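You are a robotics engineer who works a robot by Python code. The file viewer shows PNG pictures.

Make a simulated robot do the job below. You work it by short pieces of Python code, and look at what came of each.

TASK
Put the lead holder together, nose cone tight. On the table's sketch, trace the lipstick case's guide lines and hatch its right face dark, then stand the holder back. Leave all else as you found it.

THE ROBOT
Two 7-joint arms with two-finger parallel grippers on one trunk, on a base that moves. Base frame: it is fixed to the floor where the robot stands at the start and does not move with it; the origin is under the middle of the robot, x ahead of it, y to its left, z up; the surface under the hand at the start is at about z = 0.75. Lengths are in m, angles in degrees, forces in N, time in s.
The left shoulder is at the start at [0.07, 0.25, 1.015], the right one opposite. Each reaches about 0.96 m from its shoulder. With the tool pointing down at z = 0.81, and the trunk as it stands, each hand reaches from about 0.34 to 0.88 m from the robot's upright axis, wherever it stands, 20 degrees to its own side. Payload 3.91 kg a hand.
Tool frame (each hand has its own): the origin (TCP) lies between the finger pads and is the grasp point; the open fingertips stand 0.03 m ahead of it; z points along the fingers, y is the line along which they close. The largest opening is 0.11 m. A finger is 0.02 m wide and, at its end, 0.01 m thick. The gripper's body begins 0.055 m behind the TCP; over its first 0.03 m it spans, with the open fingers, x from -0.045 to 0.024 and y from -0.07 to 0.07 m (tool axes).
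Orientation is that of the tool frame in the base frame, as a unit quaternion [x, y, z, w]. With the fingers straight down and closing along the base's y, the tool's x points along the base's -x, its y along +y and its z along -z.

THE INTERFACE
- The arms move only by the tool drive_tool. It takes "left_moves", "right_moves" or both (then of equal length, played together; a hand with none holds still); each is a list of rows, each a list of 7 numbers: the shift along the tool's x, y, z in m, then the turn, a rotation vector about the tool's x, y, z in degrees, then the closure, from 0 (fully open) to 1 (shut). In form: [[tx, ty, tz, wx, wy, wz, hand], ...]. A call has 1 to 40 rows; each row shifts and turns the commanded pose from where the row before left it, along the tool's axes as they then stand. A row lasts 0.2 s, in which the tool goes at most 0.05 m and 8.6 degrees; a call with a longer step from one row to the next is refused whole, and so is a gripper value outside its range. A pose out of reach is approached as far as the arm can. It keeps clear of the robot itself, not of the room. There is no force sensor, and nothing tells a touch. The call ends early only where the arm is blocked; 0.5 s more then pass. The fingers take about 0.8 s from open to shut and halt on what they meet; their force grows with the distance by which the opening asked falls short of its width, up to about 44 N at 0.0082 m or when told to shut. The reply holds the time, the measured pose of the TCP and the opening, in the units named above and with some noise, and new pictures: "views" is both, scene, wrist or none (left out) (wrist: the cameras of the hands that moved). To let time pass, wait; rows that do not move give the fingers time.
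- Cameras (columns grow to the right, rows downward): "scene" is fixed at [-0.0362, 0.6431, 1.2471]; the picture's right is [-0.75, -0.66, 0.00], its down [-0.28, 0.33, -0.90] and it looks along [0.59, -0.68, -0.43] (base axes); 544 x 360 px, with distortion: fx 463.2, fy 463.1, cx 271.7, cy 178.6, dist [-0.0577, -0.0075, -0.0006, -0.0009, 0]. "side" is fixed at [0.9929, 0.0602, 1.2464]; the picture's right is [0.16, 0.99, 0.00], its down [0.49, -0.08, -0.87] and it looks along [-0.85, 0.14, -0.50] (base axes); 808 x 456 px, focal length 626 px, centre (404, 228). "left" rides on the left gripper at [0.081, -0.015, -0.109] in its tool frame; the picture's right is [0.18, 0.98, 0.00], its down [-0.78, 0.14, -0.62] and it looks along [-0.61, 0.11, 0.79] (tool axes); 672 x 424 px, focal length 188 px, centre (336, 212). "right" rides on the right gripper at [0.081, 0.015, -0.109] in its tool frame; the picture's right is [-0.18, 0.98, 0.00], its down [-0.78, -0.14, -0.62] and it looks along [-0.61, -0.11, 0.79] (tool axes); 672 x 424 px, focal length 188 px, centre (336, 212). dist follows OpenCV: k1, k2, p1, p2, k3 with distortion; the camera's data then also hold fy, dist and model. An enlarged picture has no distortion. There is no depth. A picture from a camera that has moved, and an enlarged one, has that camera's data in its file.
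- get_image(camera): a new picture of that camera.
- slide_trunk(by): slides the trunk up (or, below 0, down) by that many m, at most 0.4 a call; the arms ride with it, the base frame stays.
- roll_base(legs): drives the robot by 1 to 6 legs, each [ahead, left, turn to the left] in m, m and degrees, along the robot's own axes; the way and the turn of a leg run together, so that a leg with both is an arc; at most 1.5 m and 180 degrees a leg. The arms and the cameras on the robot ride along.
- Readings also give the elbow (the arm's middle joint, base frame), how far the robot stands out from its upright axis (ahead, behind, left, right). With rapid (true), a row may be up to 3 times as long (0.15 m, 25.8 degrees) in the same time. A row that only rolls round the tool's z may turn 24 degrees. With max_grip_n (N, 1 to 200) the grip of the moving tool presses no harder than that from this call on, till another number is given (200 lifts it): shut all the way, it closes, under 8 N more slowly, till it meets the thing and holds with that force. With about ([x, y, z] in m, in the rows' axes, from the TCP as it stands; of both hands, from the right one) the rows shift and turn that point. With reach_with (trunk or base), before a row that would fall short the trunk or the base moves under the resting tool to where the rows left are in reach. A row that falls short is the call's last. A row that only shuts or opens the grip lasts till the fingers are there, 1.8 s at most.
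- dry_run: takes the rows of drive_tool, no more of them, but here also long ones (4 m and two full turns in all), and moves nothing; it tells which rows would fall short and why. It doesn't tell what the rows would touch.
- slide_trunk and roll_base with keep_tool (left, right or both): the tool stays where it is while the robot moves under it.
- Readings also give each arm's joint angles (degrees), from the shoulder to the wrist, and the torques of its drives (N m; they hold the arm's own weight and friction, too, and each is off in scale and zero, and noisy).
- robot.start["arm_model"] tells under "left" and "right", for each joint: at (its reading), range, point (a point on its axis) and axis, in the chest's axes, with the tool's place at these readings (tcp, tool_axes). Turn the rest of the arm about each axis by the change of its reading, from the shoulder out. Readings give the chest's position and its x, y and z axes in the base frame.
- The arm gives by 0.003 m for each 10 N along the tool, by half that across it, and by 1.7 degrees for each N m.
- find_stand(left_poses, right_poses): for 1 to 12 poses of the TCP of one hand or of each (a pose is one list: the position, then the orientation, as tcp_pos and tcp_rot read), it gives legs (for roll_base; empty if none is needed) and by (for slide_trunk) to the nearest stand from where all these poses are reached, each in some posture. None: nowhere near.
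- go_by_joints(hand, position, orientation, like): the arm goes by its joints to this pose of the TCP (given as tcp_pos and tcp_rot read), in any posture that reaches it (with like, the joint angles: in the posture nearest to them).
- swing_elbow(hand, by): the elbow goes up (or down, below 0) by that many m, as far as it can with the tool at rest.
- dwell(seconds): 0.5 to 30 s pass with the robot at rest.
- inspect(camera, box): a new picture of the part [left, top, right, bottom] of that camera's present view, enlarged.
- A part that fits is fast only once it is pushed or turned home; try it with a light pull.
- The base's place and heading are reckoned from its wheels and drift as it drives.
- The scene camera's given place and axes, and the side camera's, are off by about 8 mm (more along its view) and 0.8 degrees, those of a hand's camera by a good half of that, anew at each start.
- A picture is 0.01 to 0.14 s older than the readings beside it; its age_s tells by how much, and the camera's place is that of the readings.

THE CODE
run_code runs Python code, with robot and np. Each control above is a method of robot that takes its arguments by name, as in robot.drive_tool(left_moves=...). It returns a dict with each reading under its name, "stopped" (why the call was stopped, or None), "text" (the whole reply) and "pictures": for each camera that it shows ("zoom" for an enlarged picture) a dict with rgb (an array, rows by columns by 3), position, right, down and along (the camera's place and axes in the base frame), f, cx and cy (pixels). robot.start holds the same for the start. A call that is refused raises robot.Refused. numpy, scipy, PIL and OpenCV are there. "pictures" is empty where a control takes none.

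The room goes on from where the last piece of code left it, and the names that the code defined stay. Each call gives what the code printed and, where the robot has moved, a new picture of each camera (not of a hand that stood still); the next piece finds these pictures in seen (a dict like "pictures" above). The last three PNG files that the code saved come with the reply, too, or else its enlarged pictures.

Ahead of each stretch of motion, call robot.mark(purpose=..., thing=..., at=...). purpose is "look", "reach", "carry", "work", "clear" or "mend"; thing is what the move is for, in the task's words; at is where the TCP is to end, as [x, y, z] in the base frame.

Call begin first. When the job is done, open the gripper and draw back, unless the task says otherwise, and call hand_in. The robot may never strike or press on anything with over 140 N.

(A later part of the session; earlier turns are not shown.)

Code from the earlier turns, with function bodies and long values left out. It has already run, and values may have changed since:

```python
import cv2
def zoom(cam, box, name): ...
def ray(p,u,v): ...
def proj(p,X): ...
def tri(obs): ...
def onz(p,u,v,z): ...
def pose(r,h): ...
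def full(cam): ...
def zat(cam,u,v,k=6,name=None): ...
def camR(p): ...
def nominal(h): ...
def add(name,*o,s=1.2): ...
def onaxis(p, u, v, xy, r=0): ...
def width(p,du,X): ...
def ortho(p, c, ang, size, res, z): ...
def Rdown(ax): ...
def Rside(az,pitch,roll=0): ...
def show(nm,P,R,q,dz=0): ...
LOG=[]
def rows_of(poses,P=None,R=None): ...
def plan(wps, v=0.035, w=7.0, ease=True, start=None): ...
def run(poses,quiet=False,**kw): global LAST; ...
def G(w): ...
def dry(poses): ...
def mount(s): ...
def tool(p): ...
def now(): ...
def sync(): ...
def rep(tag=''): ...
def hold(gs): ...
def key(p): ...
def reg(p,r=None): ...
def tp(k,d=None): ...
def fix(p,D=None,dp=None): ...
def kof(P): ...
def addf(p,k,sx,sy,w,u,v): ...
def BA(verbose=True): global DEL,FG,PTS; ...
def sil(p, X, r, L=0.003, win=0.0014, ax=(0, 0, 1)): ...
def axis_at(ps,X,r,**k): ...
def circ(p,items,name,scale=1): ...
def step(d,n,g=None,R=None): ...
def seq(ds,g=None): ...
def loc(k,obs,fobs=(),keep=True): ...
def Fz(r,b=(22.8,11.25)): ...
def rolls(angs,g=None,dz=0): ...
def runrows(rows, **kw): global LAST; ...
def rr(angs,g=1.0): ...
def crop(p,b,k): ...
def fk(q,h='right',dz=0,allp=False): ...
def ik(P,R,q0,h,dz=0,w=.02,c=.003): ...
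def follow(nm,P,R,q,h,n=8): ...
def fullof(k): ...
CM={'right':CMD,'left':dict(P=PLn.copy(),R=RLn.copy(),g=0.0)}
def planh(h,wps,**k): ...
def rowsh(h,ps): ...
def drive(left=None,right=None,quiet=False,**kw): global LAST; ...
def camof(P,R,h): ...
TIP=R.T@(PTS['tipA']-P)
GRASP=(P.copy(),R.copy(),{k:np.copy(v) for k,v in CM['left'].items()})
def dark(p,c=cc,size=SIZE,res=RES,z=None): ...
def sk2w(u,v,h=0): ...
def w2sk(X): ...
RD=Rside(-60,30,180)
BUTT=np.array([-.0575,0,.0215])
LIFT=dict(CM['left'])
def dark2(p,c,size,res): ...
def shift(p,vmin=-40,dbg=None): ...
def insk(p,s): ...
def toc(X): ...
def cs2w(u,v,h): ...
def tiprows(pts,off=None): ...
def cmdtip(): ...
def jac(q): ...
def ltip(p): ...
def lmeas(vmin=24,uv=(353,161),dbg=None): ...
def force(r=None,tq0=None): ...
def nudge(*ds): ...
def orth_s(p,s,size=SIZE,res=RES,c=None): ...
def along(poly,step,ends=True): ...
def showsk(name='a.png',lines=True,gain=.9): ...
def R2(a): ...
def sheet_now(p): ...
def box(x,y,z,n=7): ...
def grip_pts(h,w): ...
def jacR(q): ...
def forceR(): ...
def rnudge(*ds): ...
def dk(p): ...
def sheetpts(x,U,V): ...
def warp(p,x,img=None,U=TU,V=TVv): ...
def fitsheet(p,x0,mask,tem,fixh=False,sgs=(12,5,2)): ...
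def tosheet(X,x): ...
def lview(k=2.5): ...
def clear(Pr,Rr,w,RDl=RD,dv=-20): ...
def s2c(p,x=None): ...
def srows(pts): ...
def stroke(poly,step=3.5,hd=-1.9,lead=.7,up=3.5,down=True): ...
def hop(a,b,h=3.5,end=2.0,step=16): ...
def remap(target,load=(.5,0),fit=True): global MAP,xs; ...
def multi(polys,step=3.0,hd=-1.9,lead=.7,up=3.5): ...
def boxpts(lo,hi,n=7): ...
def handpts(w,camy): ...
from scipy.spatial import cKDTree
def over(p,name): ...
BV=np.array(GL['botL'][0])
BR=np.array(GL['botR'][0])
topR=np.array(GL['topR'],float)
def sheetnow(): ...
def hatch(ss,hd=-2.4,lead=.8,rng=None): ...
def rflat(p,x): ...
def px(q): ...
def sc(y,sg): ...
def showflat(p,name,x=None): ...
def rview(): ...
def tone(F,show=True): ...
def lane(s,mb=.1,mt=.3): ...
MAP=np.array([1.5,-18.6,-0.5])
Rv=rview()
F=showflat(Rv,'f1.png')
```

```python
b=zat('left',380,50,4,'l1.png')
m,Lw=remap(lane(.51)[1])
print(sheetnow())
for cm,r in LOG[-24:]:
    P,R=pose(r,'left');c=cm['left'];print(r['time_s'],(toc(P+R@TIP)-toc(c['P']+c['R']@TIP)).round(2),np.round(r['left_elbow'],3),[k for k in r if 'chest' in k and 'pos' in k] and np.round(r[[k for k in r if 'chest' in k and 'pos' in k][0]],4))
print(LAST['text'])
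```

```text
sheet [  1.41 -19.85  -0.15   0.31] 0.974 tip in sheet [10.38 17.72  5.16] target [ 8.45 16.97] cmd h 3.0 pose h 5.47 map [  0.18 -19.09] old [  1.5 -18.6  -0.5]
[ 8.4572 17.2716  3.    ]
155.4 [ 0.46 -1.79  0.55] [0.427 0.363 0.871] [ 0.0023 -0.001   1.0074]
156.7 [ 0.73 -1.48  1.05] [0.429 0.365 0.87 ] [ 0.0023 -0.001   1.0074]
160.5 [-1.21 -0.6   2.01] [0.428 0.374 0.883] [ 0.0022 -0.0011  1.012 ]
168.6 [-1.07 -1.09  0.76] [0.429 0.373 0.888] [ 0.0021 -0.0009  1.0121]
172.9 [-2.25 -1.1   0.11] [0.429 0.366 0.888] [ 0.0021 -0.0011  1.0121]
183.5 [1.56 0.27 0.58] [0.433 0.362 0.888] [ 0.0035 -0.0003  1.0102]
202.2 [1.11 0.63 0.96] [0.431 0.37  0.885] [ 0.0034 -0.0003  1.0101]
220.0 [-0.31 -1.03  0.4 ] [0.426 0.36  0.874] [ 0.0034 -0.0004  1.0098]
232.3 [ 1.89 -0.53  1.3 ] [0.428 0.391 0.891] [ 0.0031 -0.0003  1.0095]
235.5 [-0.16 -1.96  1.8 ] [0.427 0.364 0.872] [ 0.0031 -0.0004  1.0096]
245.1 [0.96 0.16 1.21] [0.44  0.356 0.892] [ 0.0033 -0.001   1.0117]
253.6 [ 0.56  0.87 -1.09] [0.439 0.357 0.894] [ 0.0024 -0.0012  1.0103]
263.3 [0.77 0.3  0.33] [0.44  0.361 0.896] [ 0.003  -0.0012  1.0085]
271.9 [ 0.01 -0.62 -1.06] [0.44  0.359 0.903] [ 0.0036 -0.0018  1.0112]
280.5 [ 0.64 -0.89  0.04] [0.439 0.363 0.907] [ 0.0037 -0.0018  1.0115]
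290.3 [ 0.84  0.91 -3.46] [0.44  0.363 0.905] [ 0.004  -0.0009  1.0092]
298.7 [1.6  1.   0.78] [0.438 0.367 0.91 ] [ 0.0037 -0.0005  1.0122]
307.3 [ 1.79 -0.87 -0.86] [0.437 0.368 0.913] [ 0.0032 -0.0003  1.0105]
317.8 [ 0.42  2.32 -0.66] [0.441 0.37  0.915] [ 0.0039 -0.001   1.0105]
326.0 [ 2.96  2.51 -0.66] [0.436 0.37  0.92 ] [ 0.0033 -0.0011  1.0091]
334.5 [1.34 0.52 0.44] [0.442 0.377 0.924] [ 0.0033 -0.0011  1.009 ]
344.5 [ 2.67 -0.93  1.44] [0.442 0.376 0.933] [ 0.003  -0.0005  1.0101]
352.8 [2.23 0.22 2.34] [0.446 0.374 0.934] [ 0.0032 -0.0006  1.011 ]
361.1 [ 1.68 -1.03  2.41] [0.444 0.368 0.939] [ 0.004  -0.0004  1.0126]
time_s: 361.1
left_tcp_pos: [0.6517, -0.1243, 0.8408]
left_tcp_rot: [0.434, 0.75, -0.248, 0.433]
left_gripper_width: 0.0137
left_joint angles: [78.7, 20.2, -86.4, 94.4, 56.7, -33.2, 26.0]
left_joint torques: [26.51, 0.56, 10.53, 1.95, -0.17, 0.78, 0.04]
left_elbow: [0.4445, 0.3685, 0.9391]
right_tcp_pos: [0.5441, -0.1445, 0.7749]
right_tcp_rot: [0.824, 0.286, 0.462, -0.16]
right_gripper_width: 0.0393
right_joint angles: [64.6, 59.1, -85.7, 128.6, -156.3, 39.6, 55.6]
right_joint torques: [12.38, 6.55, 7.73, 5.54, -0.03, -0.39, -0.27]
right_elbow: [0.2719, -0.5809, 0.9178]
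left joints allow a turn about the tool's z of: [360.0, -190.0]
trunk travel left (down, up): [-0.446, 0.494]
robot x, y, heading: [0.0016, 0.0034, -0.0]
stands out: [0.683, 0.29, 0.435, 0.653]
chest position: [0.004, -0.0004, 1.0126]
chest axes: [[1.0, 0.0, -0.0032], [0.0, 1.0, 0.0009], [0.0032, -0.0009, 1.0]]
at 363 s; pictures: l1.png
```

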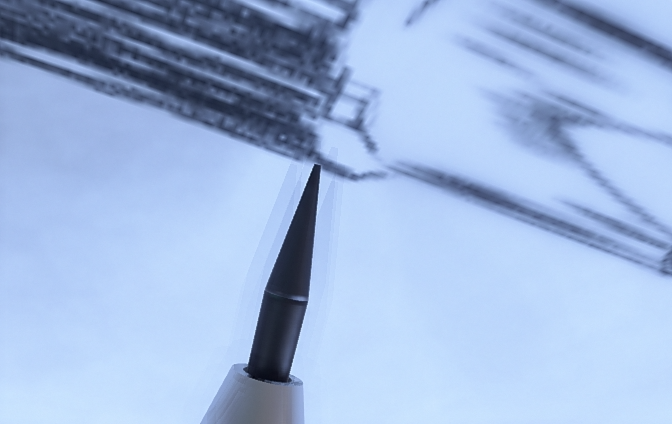

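```python
def errnow():
    P,R=pose(LAST,'left');return toc(P+R@TIP)-cmdtip()
def hdnow(): return float(np.clip(-2.7-.55*(errnow()[2]-.4),-3.8,-2.2))
MAP=np.array([1.1,-18.7,-0.5])
robot.mark(purpose='work',thing="lipstick case's right face",at=[float(x) for x in cs2w(*(R2(MAP[2])@lane(.78)[1]+MAP[:2]),3)-CM['left']['R']@TIP])
for ss in ([.39,.49,.52],[.55,.64,.67]):
    hd=hdnow();r=drive(left=srows(hatch(ss,hd=hd)),quiet=True)
    print('hd',round(hd,2),'err',errnow().round(2),force(),forceR(),r['left_elbow'])
Rv=rview();F=showflat(Rv,'f1.png');M=tone(F);b=zat('left',380,50,4,'l1.png')
```

```text
hd -3.8 err [ 1.95 -0.79  2.48] [ 1.7  0.3 -2. ] [ 0.1 -0.6  6.2] [0.4455, 0.3686, 0.944]
hd -3.8 err [2.11 0.59 1.61] [ 1.3  0.6 -2.3] [-0.2  1.1  5.7] [0.4486, 0.3655, 0.9438]
mean 0.576 pcts [0.24 0.36 0.51 0.62 0.68 0.75]
s      0  2  5  7 10 12 15 17 20 22 25 27 30 32 35 37 40 42 45 47 50 52 55 57 60 62 65 67 70 72 75 77 80 82 85 87 90 92 95 97  0
t0.94 14 31 45 39 36 38 46 60 62 59 54 53 57 56 57 62 59 59 60 63 54 58 66 63 57 57 56 49 51 58 62 58 66 68 65 62 54 57 63 56 50
t0.81  8 40 58 36 11  7 35 58 66 69 67 61 59 67 69 66 66 67 69 61 53 58 69 72 69 58 52 55 63 74 70 61 61 74 75 72 67 62 58 52 47
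t0.69 33 46 50 44 33 45 49 47 60 70 65 54 58 54 58 64 68 71 69 65 57 54 58 67 71 69 56 41 56 70 73 66 57 67 75 76 73 59 51 50 54
t0.56 32 21 23 52 63 63 53 37 52 68 67 53 55 62 66 58 60 65 71 53 44 47 63 67 72 67 43 40 57 73 70 57 57 67 75 75 69 54 31 35 45
t0.44 38 22 37 56 67 62 42 40 53 69 60 57 57 54 64 67 65 62 69 50 22 41 64 74 69 47 53 64 69 69 62 55 60 70 75 75 68 49 23 14 31
t0.31 11  6 24 53 65 62 58 56 63 71 66 54 54 53 58 65 70 67 62 55 41 53 69 75 71 62 61 64 64 65 66 57 63 69 71 72 74 58 32  3  2
t0.19 37 46 47 55 55 57 63 61 61 63 68 65 60 56 54 65 69 68 66 57 54 61 71 73 71 70 65 66 64 62 65 63 64 64 63 67 70 71 67 44 32
t0.06 29 42 42 42 41 40 47 50 51 58 60 56 54 53 53 59 62 57 60 60 59 59 58 63 71 72 73 72 68 63 68 70 63 36 42 57 68 64 64 63 58
at 382 s; pictures: scene, left, side, f1.png, l1.png
```

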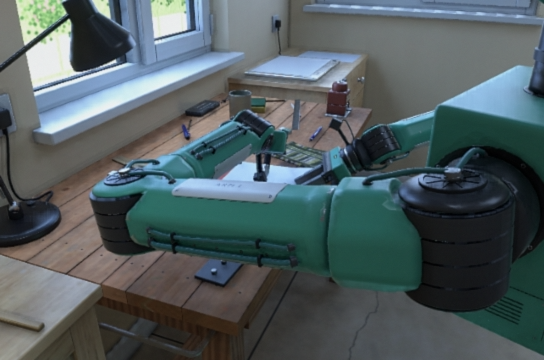

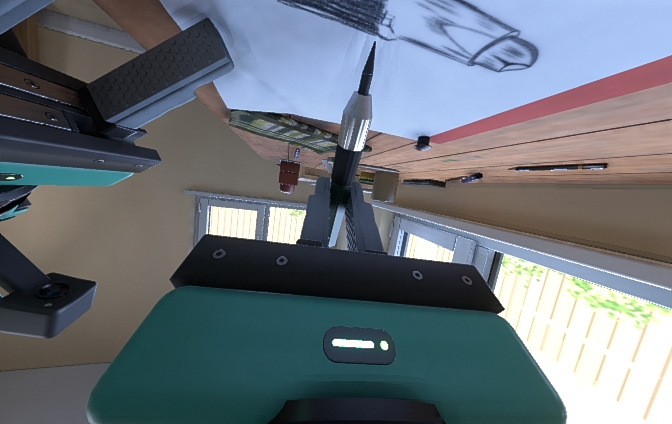

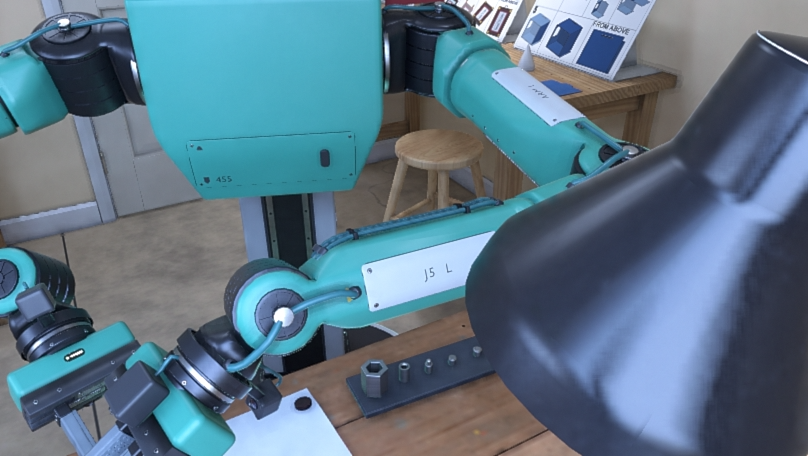

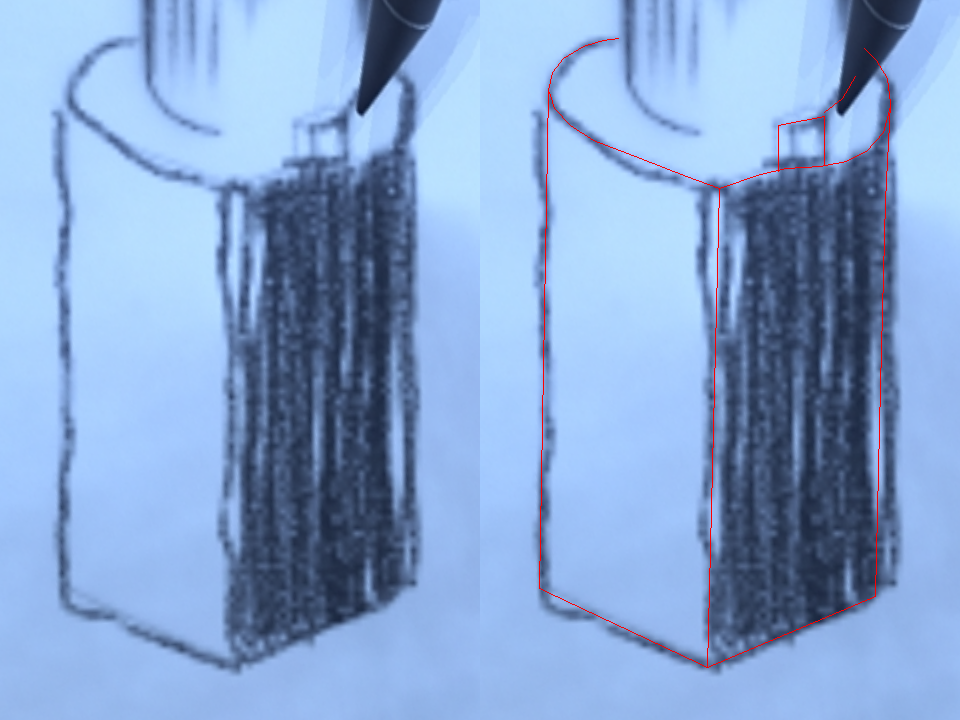

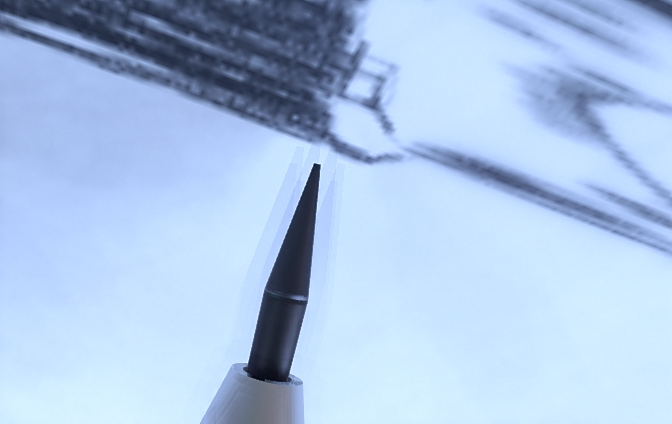

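```python
robot.mark(purpose='work',thing="lipstick case's right face",at=[float(x) for x in cs2w(*(R2(MAP[2])@lane(.05)[1]+MAP[:2]),3)-CM['left']['R']@TIP])
for ss,rg in (([.96,.935,.79],[(.1,.85),(.15,.95),None]),([.665,.505,.30],None),([.165,.115,.06],None)):
    hd=hdnow();r=drive(left=srows(hatch(ss,hd=hd,rng=rg)),quiet=True)
    print('hd',round(hd,2),'err',errnow().round(2),force(),forceR(),r['left_elbow'])
Rv=rview();F=showflat(Rv,'f1.png');M=tone(F);b=zat('left',350,50,4,'l1.png')
```

```text
hd -3.36 err [1.53 0.86 0.83] [ 1.  -0.3 -1.7] [ 0.1 -0.2  6.2] [0.4494, 0.3652, 0.9475]
hd -2.93 err [1.86 0.42 1.83] [ 0.9  0.3 -1.9] [-0.4  1.4  5.4] [0.4449, 0.3708, 0.9513]
hd -3.48 err [ 0.66 -0.91  3.53] [ 1.8  0.1 -2.2] [ 0.3 -1.4  6.7] [0.4474, 0.3745, 0.9605]
mean 0.598 pcts [0.27 0.4  0.54 0.64 0.7  0.76]
s      0  2  5  7 10 12 15 17 20 22 25 27 30 32 35 37 40 42 45 47 50 52 55 57 60 62 65 67 70 72 75 77 80 82 85 87 90 92 95 97  0
t0.94 14 29 46 41 37 38 45 58 62 61 56 53 57 57 57 62 60 59 59 63 56 56 65 64 59 60 60 52 51 57 62 56 65 70 66 62 55 57 64 57 49
t0.81 11 40 59 48 24 18 37 60 69 72 72 67 61 68 70 68 66 68 69 63 53 57 67 72 72 64 55 52 60 72 70 61 57 71 73 70 66 63 64 63 55
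t0.69 38 47 53 50 37 46 54 52 62 73 73 60 62 59 61 67 70 73 72 68 61 58 59 68 73 73 63 43 55 69 74 67 58 65 75 76 73 62 55 56 64
t0.56 37 23 23 49 64 66 59 43 52 72 73 60 57 64 69 62 62 67 73 60 49 49 63 69 72 74 61 54 60 73 71 61 57 66 75 76 71 59 37 40 52
t0.44 41 23 36 55 69 66 50 44 55 70 63 58 59 55 63 68 67 64 68 58 24 39 61 75 72 60 61 69 70 70 65 56 58 69 75 76 71 54 30 16 32
t0.31 14  7 22 55 68 65 63 64 69 72 68 55 54 54 57 65 69 68 63 57 43 50 68 75 73 70 69 67 65 65 66 58 61 69 74 74 74 62 37 10 12
t0.19 36 47 48 57 60 63 67 66 65 67 70 67 62 58 55 64 69 68 67 59 54 60 71 74 73 73 70 69 67 63 65 63 63 66 68 70 72 71 68 48 31
t0.06 29 42 44 47 50 51 55 57 56 61 62 59 56 56 55 60 64 59 60 61 60 60 59 63 72 73 74 74 72 69 70 72 68 56 54 60 68 65 64 65 59
at 410 s; pictures: scene, left, side, f1.png, l1.png
```

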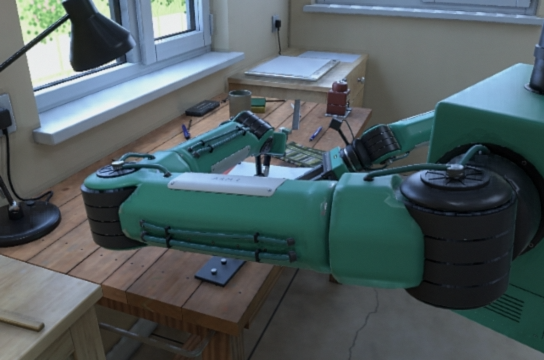

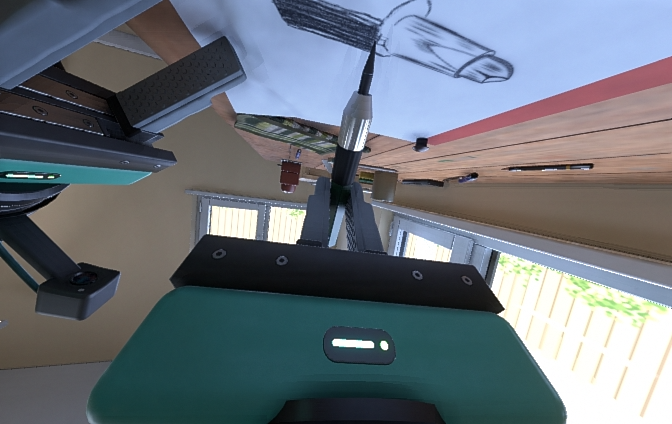

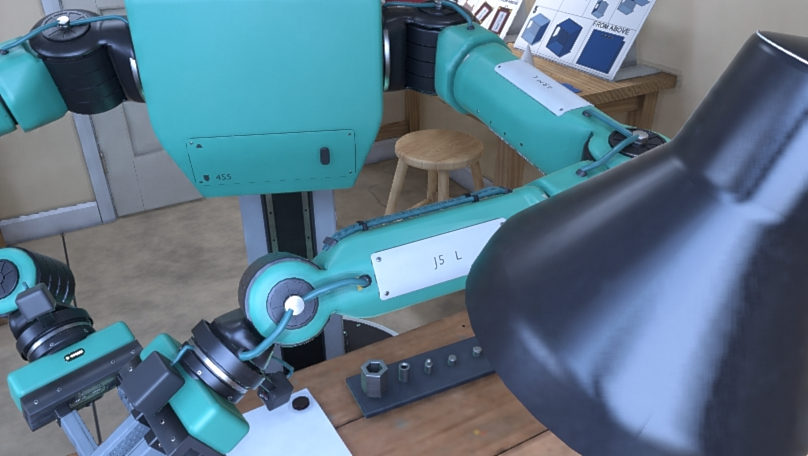

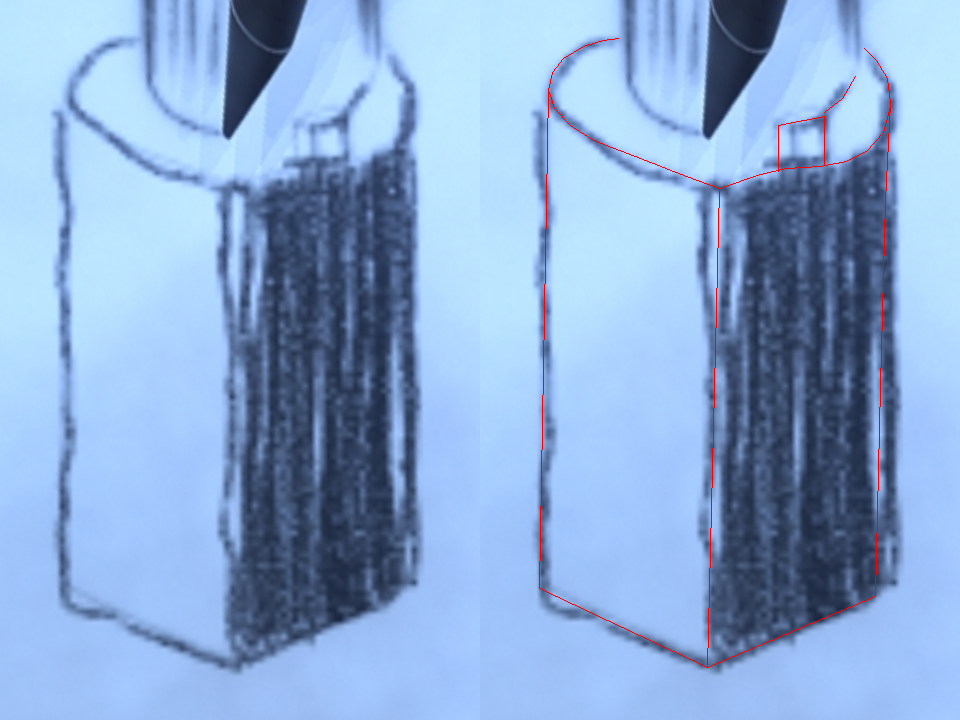

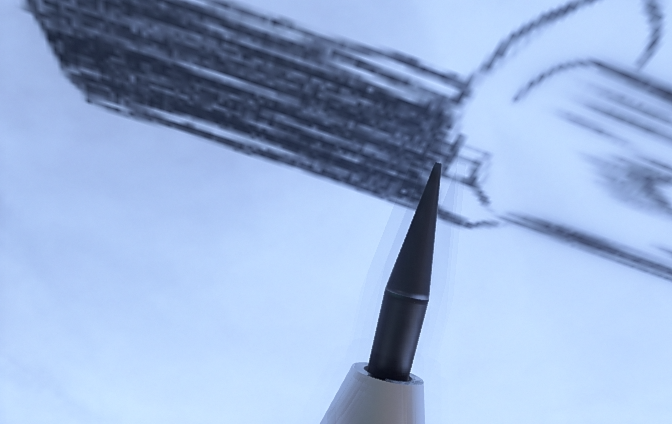

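```python
MAP=np.array([1.2,-18.5,-0.5])
robot.mark(purpose='work',thing="lipstick case's right face",at=[float(x) for x in cs2w(*(R2(MAP[2])@lane(.14)[1]+MAP[:2]),3)-CM['left']['R']@TIP])
r=drive(left=srows(hatch([.05,.09,.135],hd=-4.9)),quiet=True)
print('err',errnow().round(2),force(),forceR(),r['left_elbow'])
Rv=rview();F=showflat(Rv,'f1.png');M=tone(F);b=zat('left',350,50,4,'l1.png')
```

```text
err [ 1.31 -0.64  2.33] [ 1.3  0.1 -2.3] [-0.3  0.   6.3] [0.4479, 0.3758, 0.9663]
mean 0.612 pcts [0.28 0.42 0.56 0.65 0.71 0.76]
s      0  2  5  7 10 12 15 17 20 22 25 27 30 32 35 37 40 42 45 47 50 52 55 57 60 62 65 67 70 72 75 77 80 82 85 87 90 92 95 97  0
t0.94  8 20 46 53 50 47 49 56 63 63 60 56 55 59 58 60 62 59 59 61 61 52 61 65 62 58 62 58 51 53 60 60 57 69 68 65 59 51 60 60 54
t0.81  8 28 53 61 42 51 62 67 69 71 74 71 63 65 71 71 67 69 69 70 58 56 63 72 74 70 61 52 56 66 73 66 57 64 74 73 68 64 64 65 59
t0.69 40 41 52 52 43 46 65 64 64 70 75 63 60 61 58 65 69 73 74 71 65 59 57 64 71 75 71 51 47 63 74 71 63 59 72 76 75 70 57 55 61
t0.56 44 25 21 38 62 70 71 64 58 72 73 65 54 61 67 65 59 64 70 67 49 45 56 67 70 75 67 56 54 69 73 67 54 61 71 77 75 66 48 35 46
t0.44 43 27 28 49 67 72 69 65 67 72 68 57 59 56 59 68 67 65 65 69 33 30 52 73 73 65 58 67 69 70 68 58 57 65 73 77 74 62 42 17 25
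t0.31 20  8 10 44 65 73 72 73 74 75 73 59 55 53 55 63 67 70 65 60 49 44 63 73 75 72 70 68 66 65 67 63 59 67 73 75 75 72 49 23  8
t0.19 27 45 46 54 64 72 74 71 68 70 71 69 65 60 57 60 70 70 68 63 53 55 66 73 74 73 71 69 69 64 65 65 64 66 68 71 72 72 70 60 34
t0.06 23 36 43 46 59 65 66 66 70 69 65 61 56 55 55 56 63 61 59 62 60 61 59 59 68 73 74 74 73 70 68 72 70 62 52 58 65 68 64 65 61
at 420 s; pictures: scene, side, f1.png, l1.png
```

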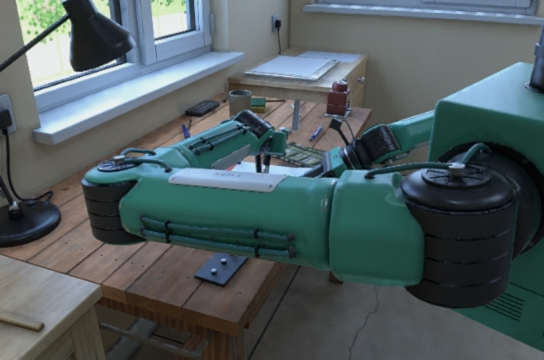

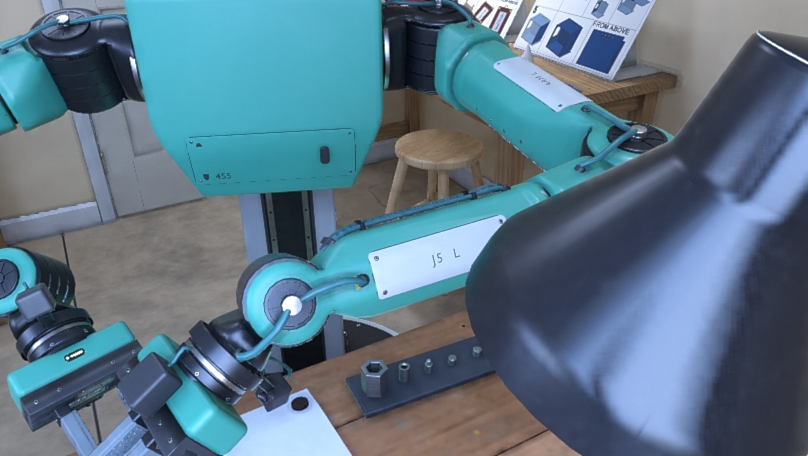

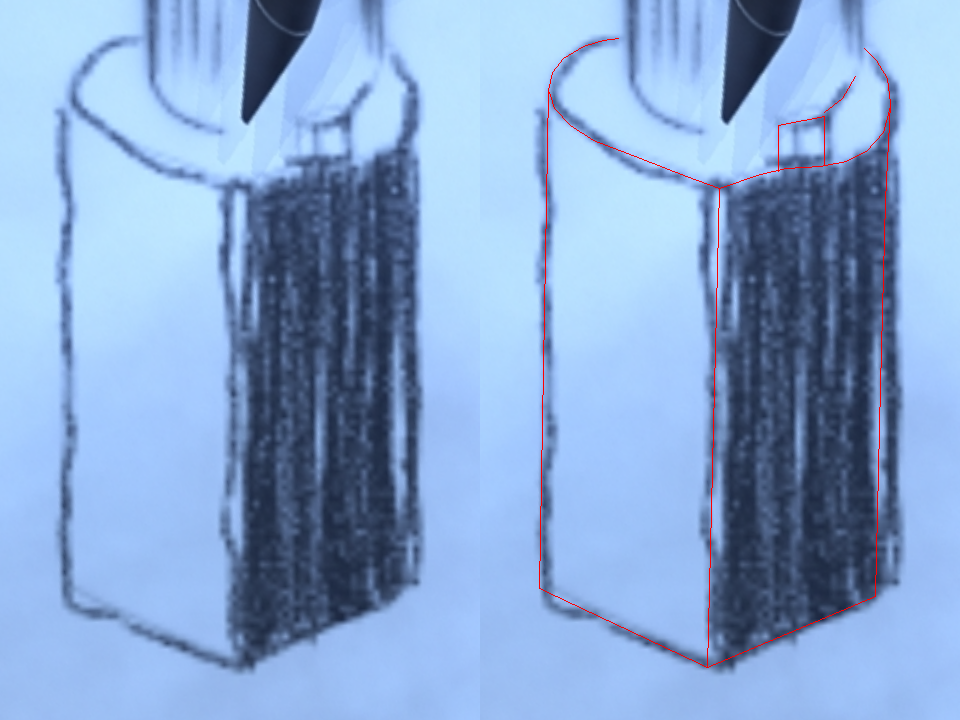

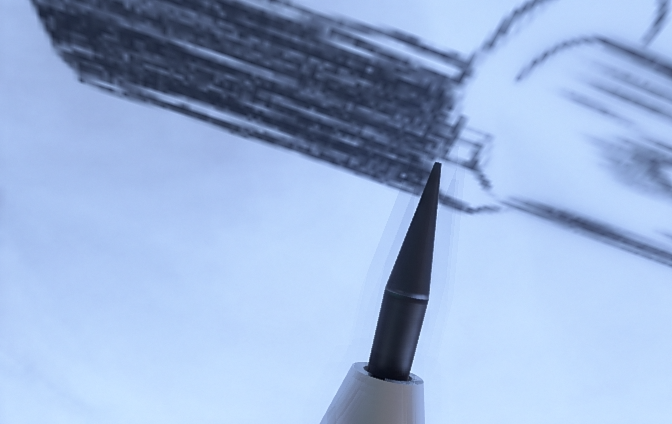

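```python
robot.mark(purpose='work',thing="lipstick case's right face",at=[float(x) for x in cs2w(*(R2(MAP[2])@lane(.0)[1]+MAP[:2]),3)-CM['left']['R']@TIP])
r=drive(left=srows(hatch([.945,.01,-.015],hd=-4.6,rng=[(.1,.75),(.04,.99),(.1,.99)])),quiet=True)
print('err',errnow().round(2),force(),forceR(),r['left_elbow'])
Rv=rview();F=showflat(Rv,'f1.png');M=tone(F);b=zat('left',350,50,4,'l1.png')
```

```text
err [ 1.85 -1.28  5.13] [ 2.4  0.1 -2.6] [-0.6  1.1  5.4] [0.4473, 0.3804, 0.9688]
mean 0.619 pcts [0.33 0.45 0.57 0.65 0.71 0.76]
s      0  2  5  7 10 12 15 17 20 22 25 27 30 32 35 37 40 42 45 47 50 52 55 57 60 62 65 67 70 72 75 77 80 82 85 87 90 92 95 97  0
t0.94  8 24 51 54 51 47 50 57 63 63 60 55 57 60 58 62 62 60 59 62 60 53 63 65 62 59 63 57 52 55 62 60 59 71 68 65 58 53 63 60 53
t0.81 18 45 63 61 41 52 61 65 68 70 72 69 60 64 69 69 65 67 68 67 54 54 63 71 74 68 59 51 56 68 72 65 55 66 74 73 67 64 64 65 59
t0.69 40 43 54 54 44 49 66 65 65 71 75 62 60 60 57 64 68 72 73 70 63 57 56 64 71 74 70 47 48 64 75 70 61 60 73 76 74 67 55 54 61
t0.56 43 27 24 43 64 71 72 63 60 73 74 64 56 62 68 65 60 65 71 65 48 46 58 68 71 75 65 56 55 71 72 65 54 62 72 77 75 65 44 35 47
t0.44 45 45 52 64 70 72 69 65 68 73 68 58 60 56 60 68 68 65 66 67 30 33 54 75 73 64 59 68 70 70 68 58 58 67 75 78 74 61 39 15 26
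t0.31 35 34 37 54 67 72 72 73 74 75 73 58 55 54 55 64 68 70 65 60 48 45 65 74 75 72 70 68 65 65 67 62 59 68 74 75 76 72 49 21 11
t0.19 42 60 52 57 65 73 74 71 68 69 70 68 64 59 56 61 71 70 69 63 54 57 68 74 74 73 71 68 69 63 65 65 64 66 68 72 75 74 71 57 33
t0.06 26 41 45 48 61 65 65 67 70 68 64 59 55 54 54 56 63 60 59 62 61 61 60 61 70 74 74 75 73 70 69 73 70 60 52 58 66 68 64 66 61
at 431 s; pictures: scene, side, f1.png, l1.png
```

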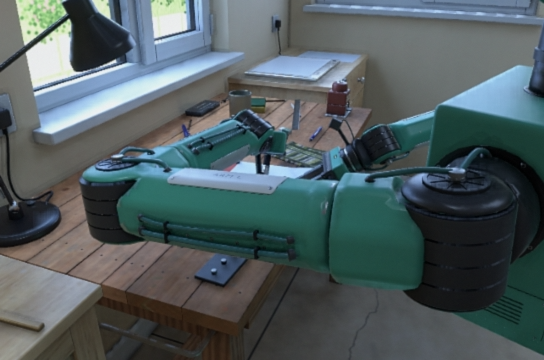

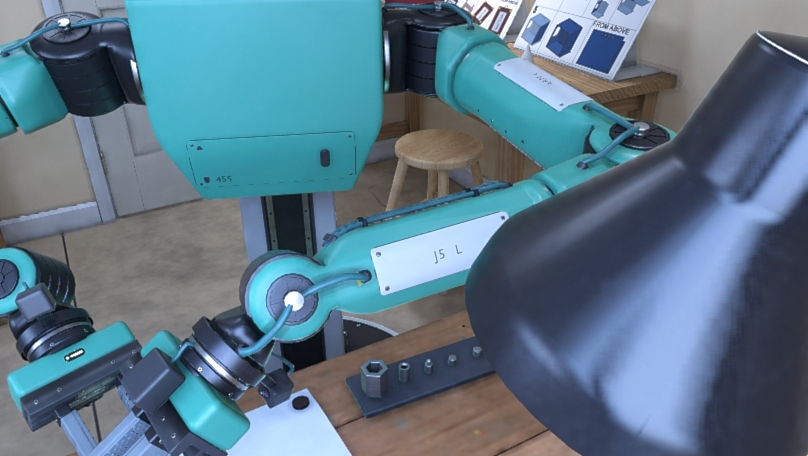

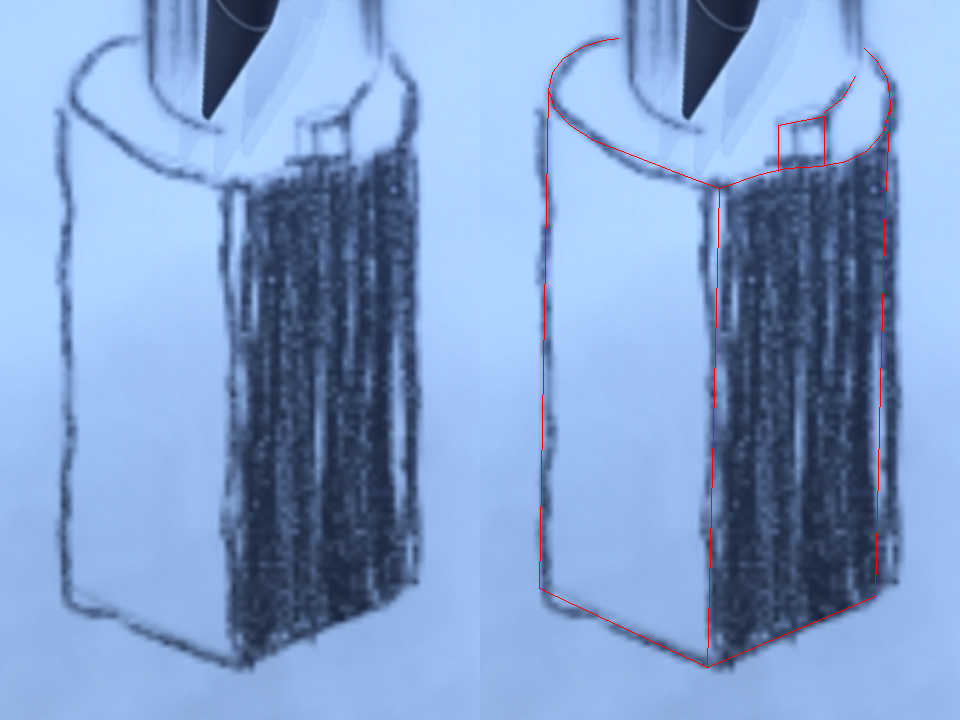

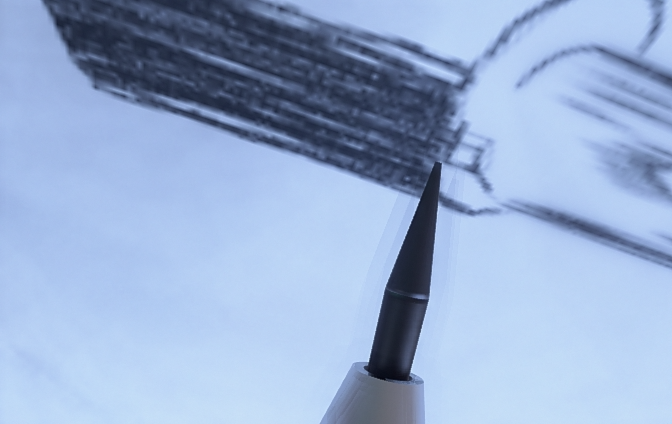

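```python
print(GRASP,LIFT,BUTT,TIP)
a=zat('right',350,90,4,'r1.png');s=zat('side',60,420,5,'s1.png');b=zat('left',360,140,2,'l1.png')
```

```text
(array([0.5012, 0.1182, 0.8174]), array([[-0.023 , -0.9787, -0.204 ],
       [-0.1041,  0.2053, -0.9731],
       [ 0.9943, -0.0011, -0.1066]]), {'P': array([0.5018, 0.1199, 0.8162]), 'R': array([[-0.0212, -0.9792, -0.2017],
       [-0.1024,  0.2028, -0.9739],
       [ 0.9945, -0.    , -0.1045]]), 'g': array(1.)}) {'P': array([0.5018, 0.1199, 0.8612]), 'R': array([[-0.0212, -0.9792, -0.2017],
       [-0.1024,  0.2028, -0.9739],
       [ 0.9945, -0.    , -0.1045]]), 'g': 1.0} [-0.0575  0.      0.0215] [ 0.0915 -0.0001  0.0079]
at 437 s; pictures: r1.png, s1.png, l1.png
```

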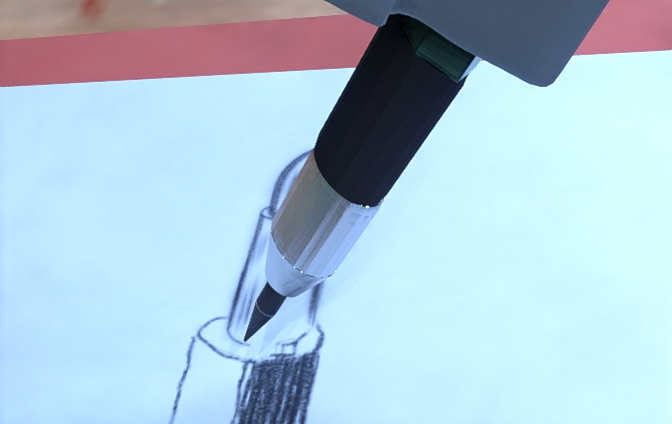

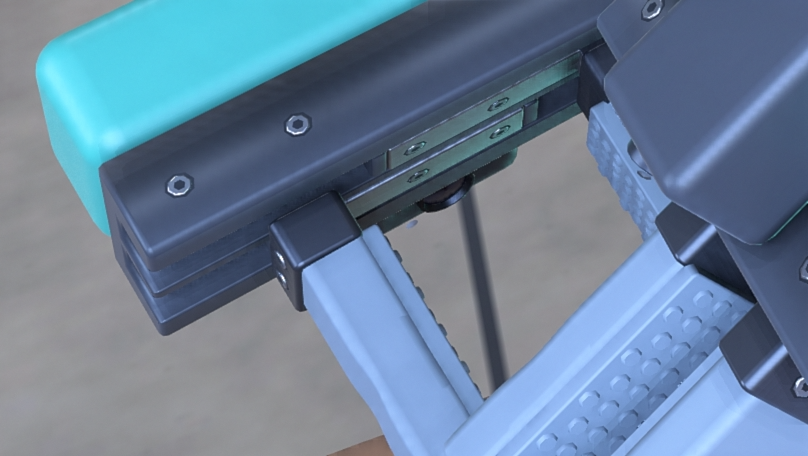

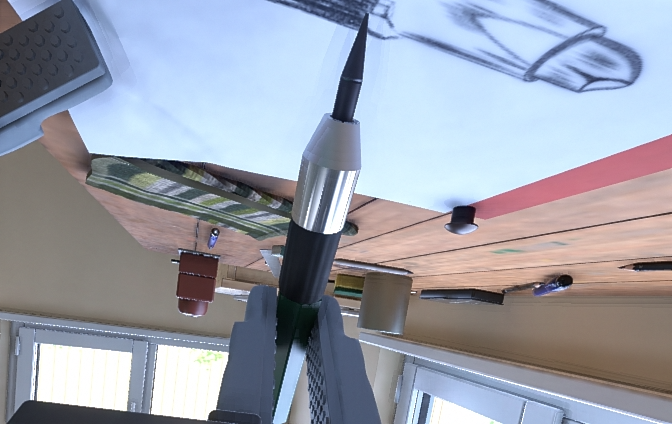

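```python
A=zat('right',316,124,12,'r1.png');B=zat('left',375,42,12,'l1.png');reg(A,LAST);reg(B,LAST)
P,R=tp(key(B))
print('pred right',proj(fix(A),P+R@TIP),'pred left',proj(fix(B),P+R@TIP))
print(P,pose(LAST,'left')[0],CM['left']['P'])
```

```text
pred right [491.7726 188.2823] pred left [334.5327 215.3496]
[ 0.6456 -0.1172  0.8438] [ 0.6457 -0.1172  0.8435] [ 0.6464 -0.1146  0.8385]
at 441 s; pictures: r1.png, l1.png
```

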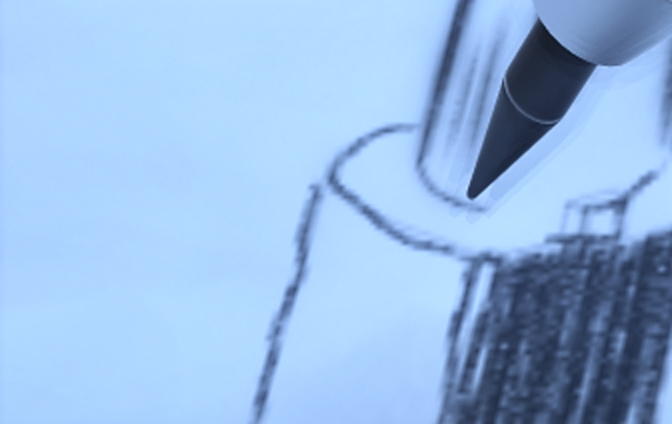

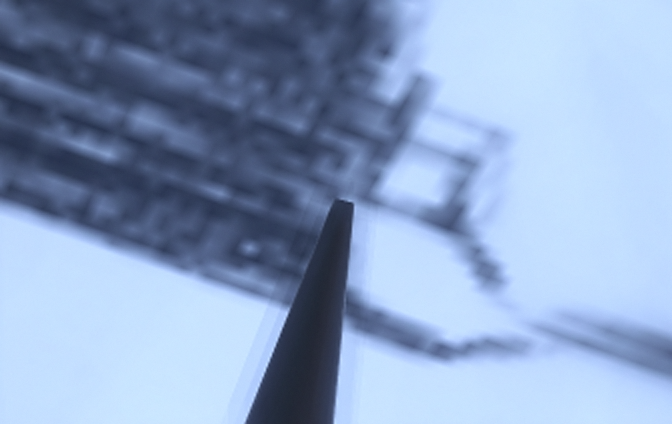

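```python
X,res=tri([(fix(A),471,197),(fix(B),343,201)])
t=R.T@(X-P);print('tip tool',t.round(4),res,'old',TIP)
# plan: left back to the stand, right off the sheet
Pm,Rm=pose(LAST,'left'); Pm=P
q=np.array(LAST['left_joint angles'],float)
c0=LIFT['P']
path=[(Pm+[-.008,.012,.03],RD),((.59,-.005,.93),Rside(-77,21,115)),((.535,.07,.922),Rside(-91,13,55)),(c0+[.002,-.004,.025],Rside(-100,7,8)),(c0+[0,0,.006],LIFT['R'])]
for i,(p,r_) in enumerate(path): q=follow('w%d'%i,p,r_,q,'left')
print(robot.start['arm_model']['left'] and [j['range'] for j in robot.start['arm_model']['left']['joints']] if 'joints' in robot.start['arm_model']['left'] else list(robot.start['arm_model']['left']))
for cm,r in LOG:
    if abs(cm['left']['P'][2]-.8612)<1e-3 or abs(cm['left']['P'][2]-.8162)<1e-3: print(r['time_s'],r['left_joint angles'],r['left_elbow'],r['left_tcp_pos'])
```

```text
tip tool [ 0.0921 -0.0004  0.0064] [0.0005, 0.0005] old [ 0.0915 -0.0001  0.0079]
w0 [ 86.  24. -91.  99.  60. -31.  31.] 0.0 0.0 elbow [0.444 0.39  0.985] wrist [0.555 0.037 0.969]
w1 [ 78.  41. -77. 108. 104. -31.  43.] 0.0 0.0 elbow [0.381 0.494 0.951] wrist [0.55  0.168 0.998]
w2 [ 67.  51. -68. 111. 137. -41.  65.] 0.0 0.0 elbow [0.317 0.549 0.916] wrist [0.538 0.255 0.965]
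w3 [ 60.  56. -67. 109. 152. -52.  91.] 0.0 0.0 elbow [0.281 0.569 0.897] wrist [0.537 0.302 0.909]
w4 [ 53.  54. -62. 107. 150. -55.  98.] 0.0 0.0 elbow [0.275 0.563 0.872] wrist [0.54  0.305 0.887]
['at', 'range', 'point', 'axis', 'slides', 'tcp', 'tool_axes']
Traceback (most recent call last):
  File "code136", line 11, in <module>
    if abs(cm['left']['P'][2]-.8612)<1e-3 or abs(cm['left']['P'][2]-.8162)<1e-3: print(r['time_s'],r['left_joint angles'],r['left_elbow'],r['left_tcp_pos'])
           ~~^^^^^^^^
KeyError: 'left'
at 441 s; pictures: none, as the robot has not moved
```

```python
print(robot.start['arm_model']['left']['range'])
for cm,r in LOG:
    if 'left' in cm and (abs(cm['left']['P'][2]-.8612)<1e-3 or abs(cm['left']['P'][2]-.8162)<1e-3): last=(r['time_s'],r['left_joint angles'],r['left_elbow'],r['left_tcp_pos'],cm['left']['P'])
print(last)
# go on from the measured place of the left hand
CM['left']['P']=Pm.copy()
Pr,Rr=CM['right']['P'].copy(),CM['right']['R'].copy()
RPARK=Pr-.075*Rr[:,2]+[0,0,.035]
psR=planh('right',[(Pr+[0,0,.012]-.003*Rr[:,2],None,None),(RPARK,None,None)],v=.018)
psL=planh('left',[(p,r_,None) for p,r_ in path],v=.03,w=7.5)
print(len(psL),len(psR),RPARK)
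hl=np.vstack([handpts(.0137,-.015),[TIP+(BUTT-TIP)*t for t in np.linspace(0,1,30)]]);hr=handpts(.04,.015)
sockpts=np.array([[.498,.104,.7876]])
for i,(p,r_,g) in enumerate(psL):
    pr,rr,_=psR[min(i,len(psR)-1)]
    HL=p+hl@r_.T;d=cKDTree(pr+hr@rr.T).query(HL)[0].min()
    if i%3==0 or i>len(psL)-4: print(i,p.round(3),'d right',d.round(3),'low z',HL[:,2].min().round(3),'butt',(p+r_@BUTT).round(3),'tip',(p+r_@TIP).round(3))
rl=rowsh('left',psL);rr_=rowsh('right',psR)
print(np.abs(np.array(rl))[:,:6].max(0))
print(robot.dry_run(left_moves=[[float(v) for v in x] for x in rl])['text'][:600])
```

```text
[[-66.0, 170.0], [-23.0, 147.0], [-147.0, 147.0], [2.0, 144.0], [-164.0, 164.0], [-115.0, 115.0], [-172.0, 172.0]]
(115.7, [49.6, 53.1, -57.3, 107.7, 146.6, -56.1, 100.4], [0.2694, 0.5599, 0.8588], [0.5011, 0.1187, 0.8618], array([0.5018, 0.1199, 0.8612]))
27 8 [ 0.496  -0.1844  0.8464]
0 [ 0.642 -0.112  0.859] d right 0.06 low z 0.776 butt [ 0.666 -0.153  0.898] tip [ 0.623 -0.078  0.776]
3 [ 0.624 -0.078  0.9  ] d right 0.075 low z 0.82 butt [ 0.659 -0.112  0.936] tip [ 0.582 -0.058  0.82 ]
6 [ 0.608 -0.041  0.922] d right 0.105 low z 0.858 butt [ 0.656 -0.065  0.95 ] tip [ 0.542 -0.037  0.858]
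9 [ 0.591 -0.006  0.93 ] d right 0.128 low z 0.879 butt [ 0.648 -0.022  0.945] tip [ 0.509 -0.018  0.89 ]
12 [0.57  0.024 0.929] d right 0.163 low z 0.88 butt [0.63  0.01  0.924] tip [0.48  0.007 0.922]
15 [0.549 0.052 0.925] d right 0.176 low z 0.863 butt [0.603 0.038 0.901] tip [0.463 0.033 0.952]
18 [0.53  0.076 0.92 ] d right 0.195 low z 0.852 butt [0.573 0.062 0.879] tip [0.461 0.059 0.977]
21 [0.514 0.1   0.907] d right 0.213 low z 0.846 butt [0.539 0.085 0.853] tip [0.47  0.083 0.986]
24 [0.503 0.117 0.883] d right 0.222 low z 0.823 butt [0.506 0.102 0.823] tip [0.49  0.1   0.972]
25 [0.502 0.119 0.872] d right 0.222 low z 0.813 butt [0.501 0.104 0.813] tip [0.496 0.102 0.962]
26 [0.502 0.12  0.867] d right 0.222 low z 0.808 butt [0.499 0.105 0.808] tip [0.498 0.103 0.957]
[0.0107 0.0086 0.0204 2.1986 1.8021 6.9346]
every row is in reach
at 445 s; pictures: scene, side
```

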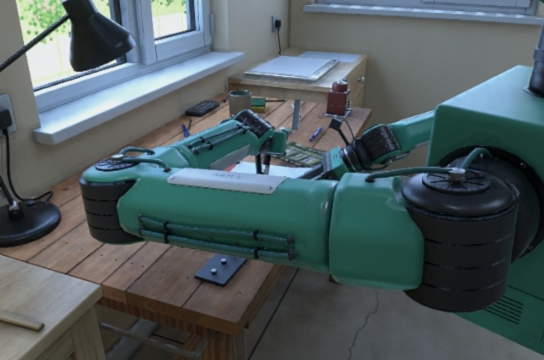

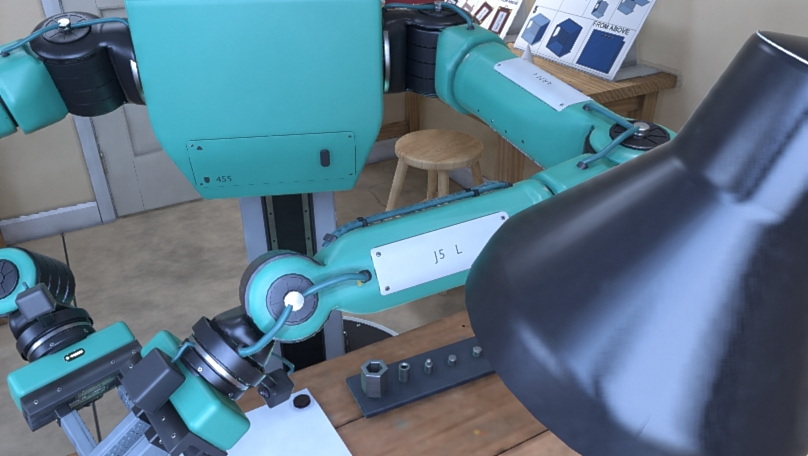

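```python
path[-1]=(c0+[-.0005,-.0003,-.002],LIFT['R'])
psL=planh('left',[(p,r_,None) for p,r_ in path],v=.03,w=7.5)
rl=rowsh('left',psL);rr_=rowsh('right',psR)
robot.mark(purpose='carry',thing='lead holder',at=[float(x) for x in path[-1][0]])
r=drive(left=rl,right=rr_)
S1=zat('side',385,360,6,'s1.png')
Rr1=robot.get_image(camera='right')['pictures']['right'];Rr1['cam']='right'
u=proj(fix(Rr1),np.array([.498,.104,.795]));print(u)
R1=zat('right',u[0],u[1],8,'r1.png');reg(R1,LAST)
```

```text
left t 452.1 stopped None P [0.5018 0.1183 0.857 ] err mm [ 0.5 -1.3 -2.2] rot err [ 0.32 -0.22 -0.15] w 0.0137
   q [51.9, 53.9, -60.9, 107.6, 148.5, -55.2, 98.4] tq [18.28, 7.3, 9.21, 3.96, 1.05, 0.17, -0.01] elbow [0.2711, 0.5639, 0.8663]
right t 452.1 stopped None P [ 0.4959 -0.1814  0.8468] err mm [-0.1  3.   0.4] rot err [ 0.13 -0.07  0.11] w 0.0396
   q [72.7, 70.4, -84.5, 139.6, -143.6, 41.3, 51.3] tq [13.04, 5.49, 9.84, 5.71, -0.57, -0.91, -0.33] elbow [0.2174, -0.6194, 0.9685]
[177.1297 130.6402]
at 452 s; pictures: scene, right, left, side, s1.png, r1.png
```

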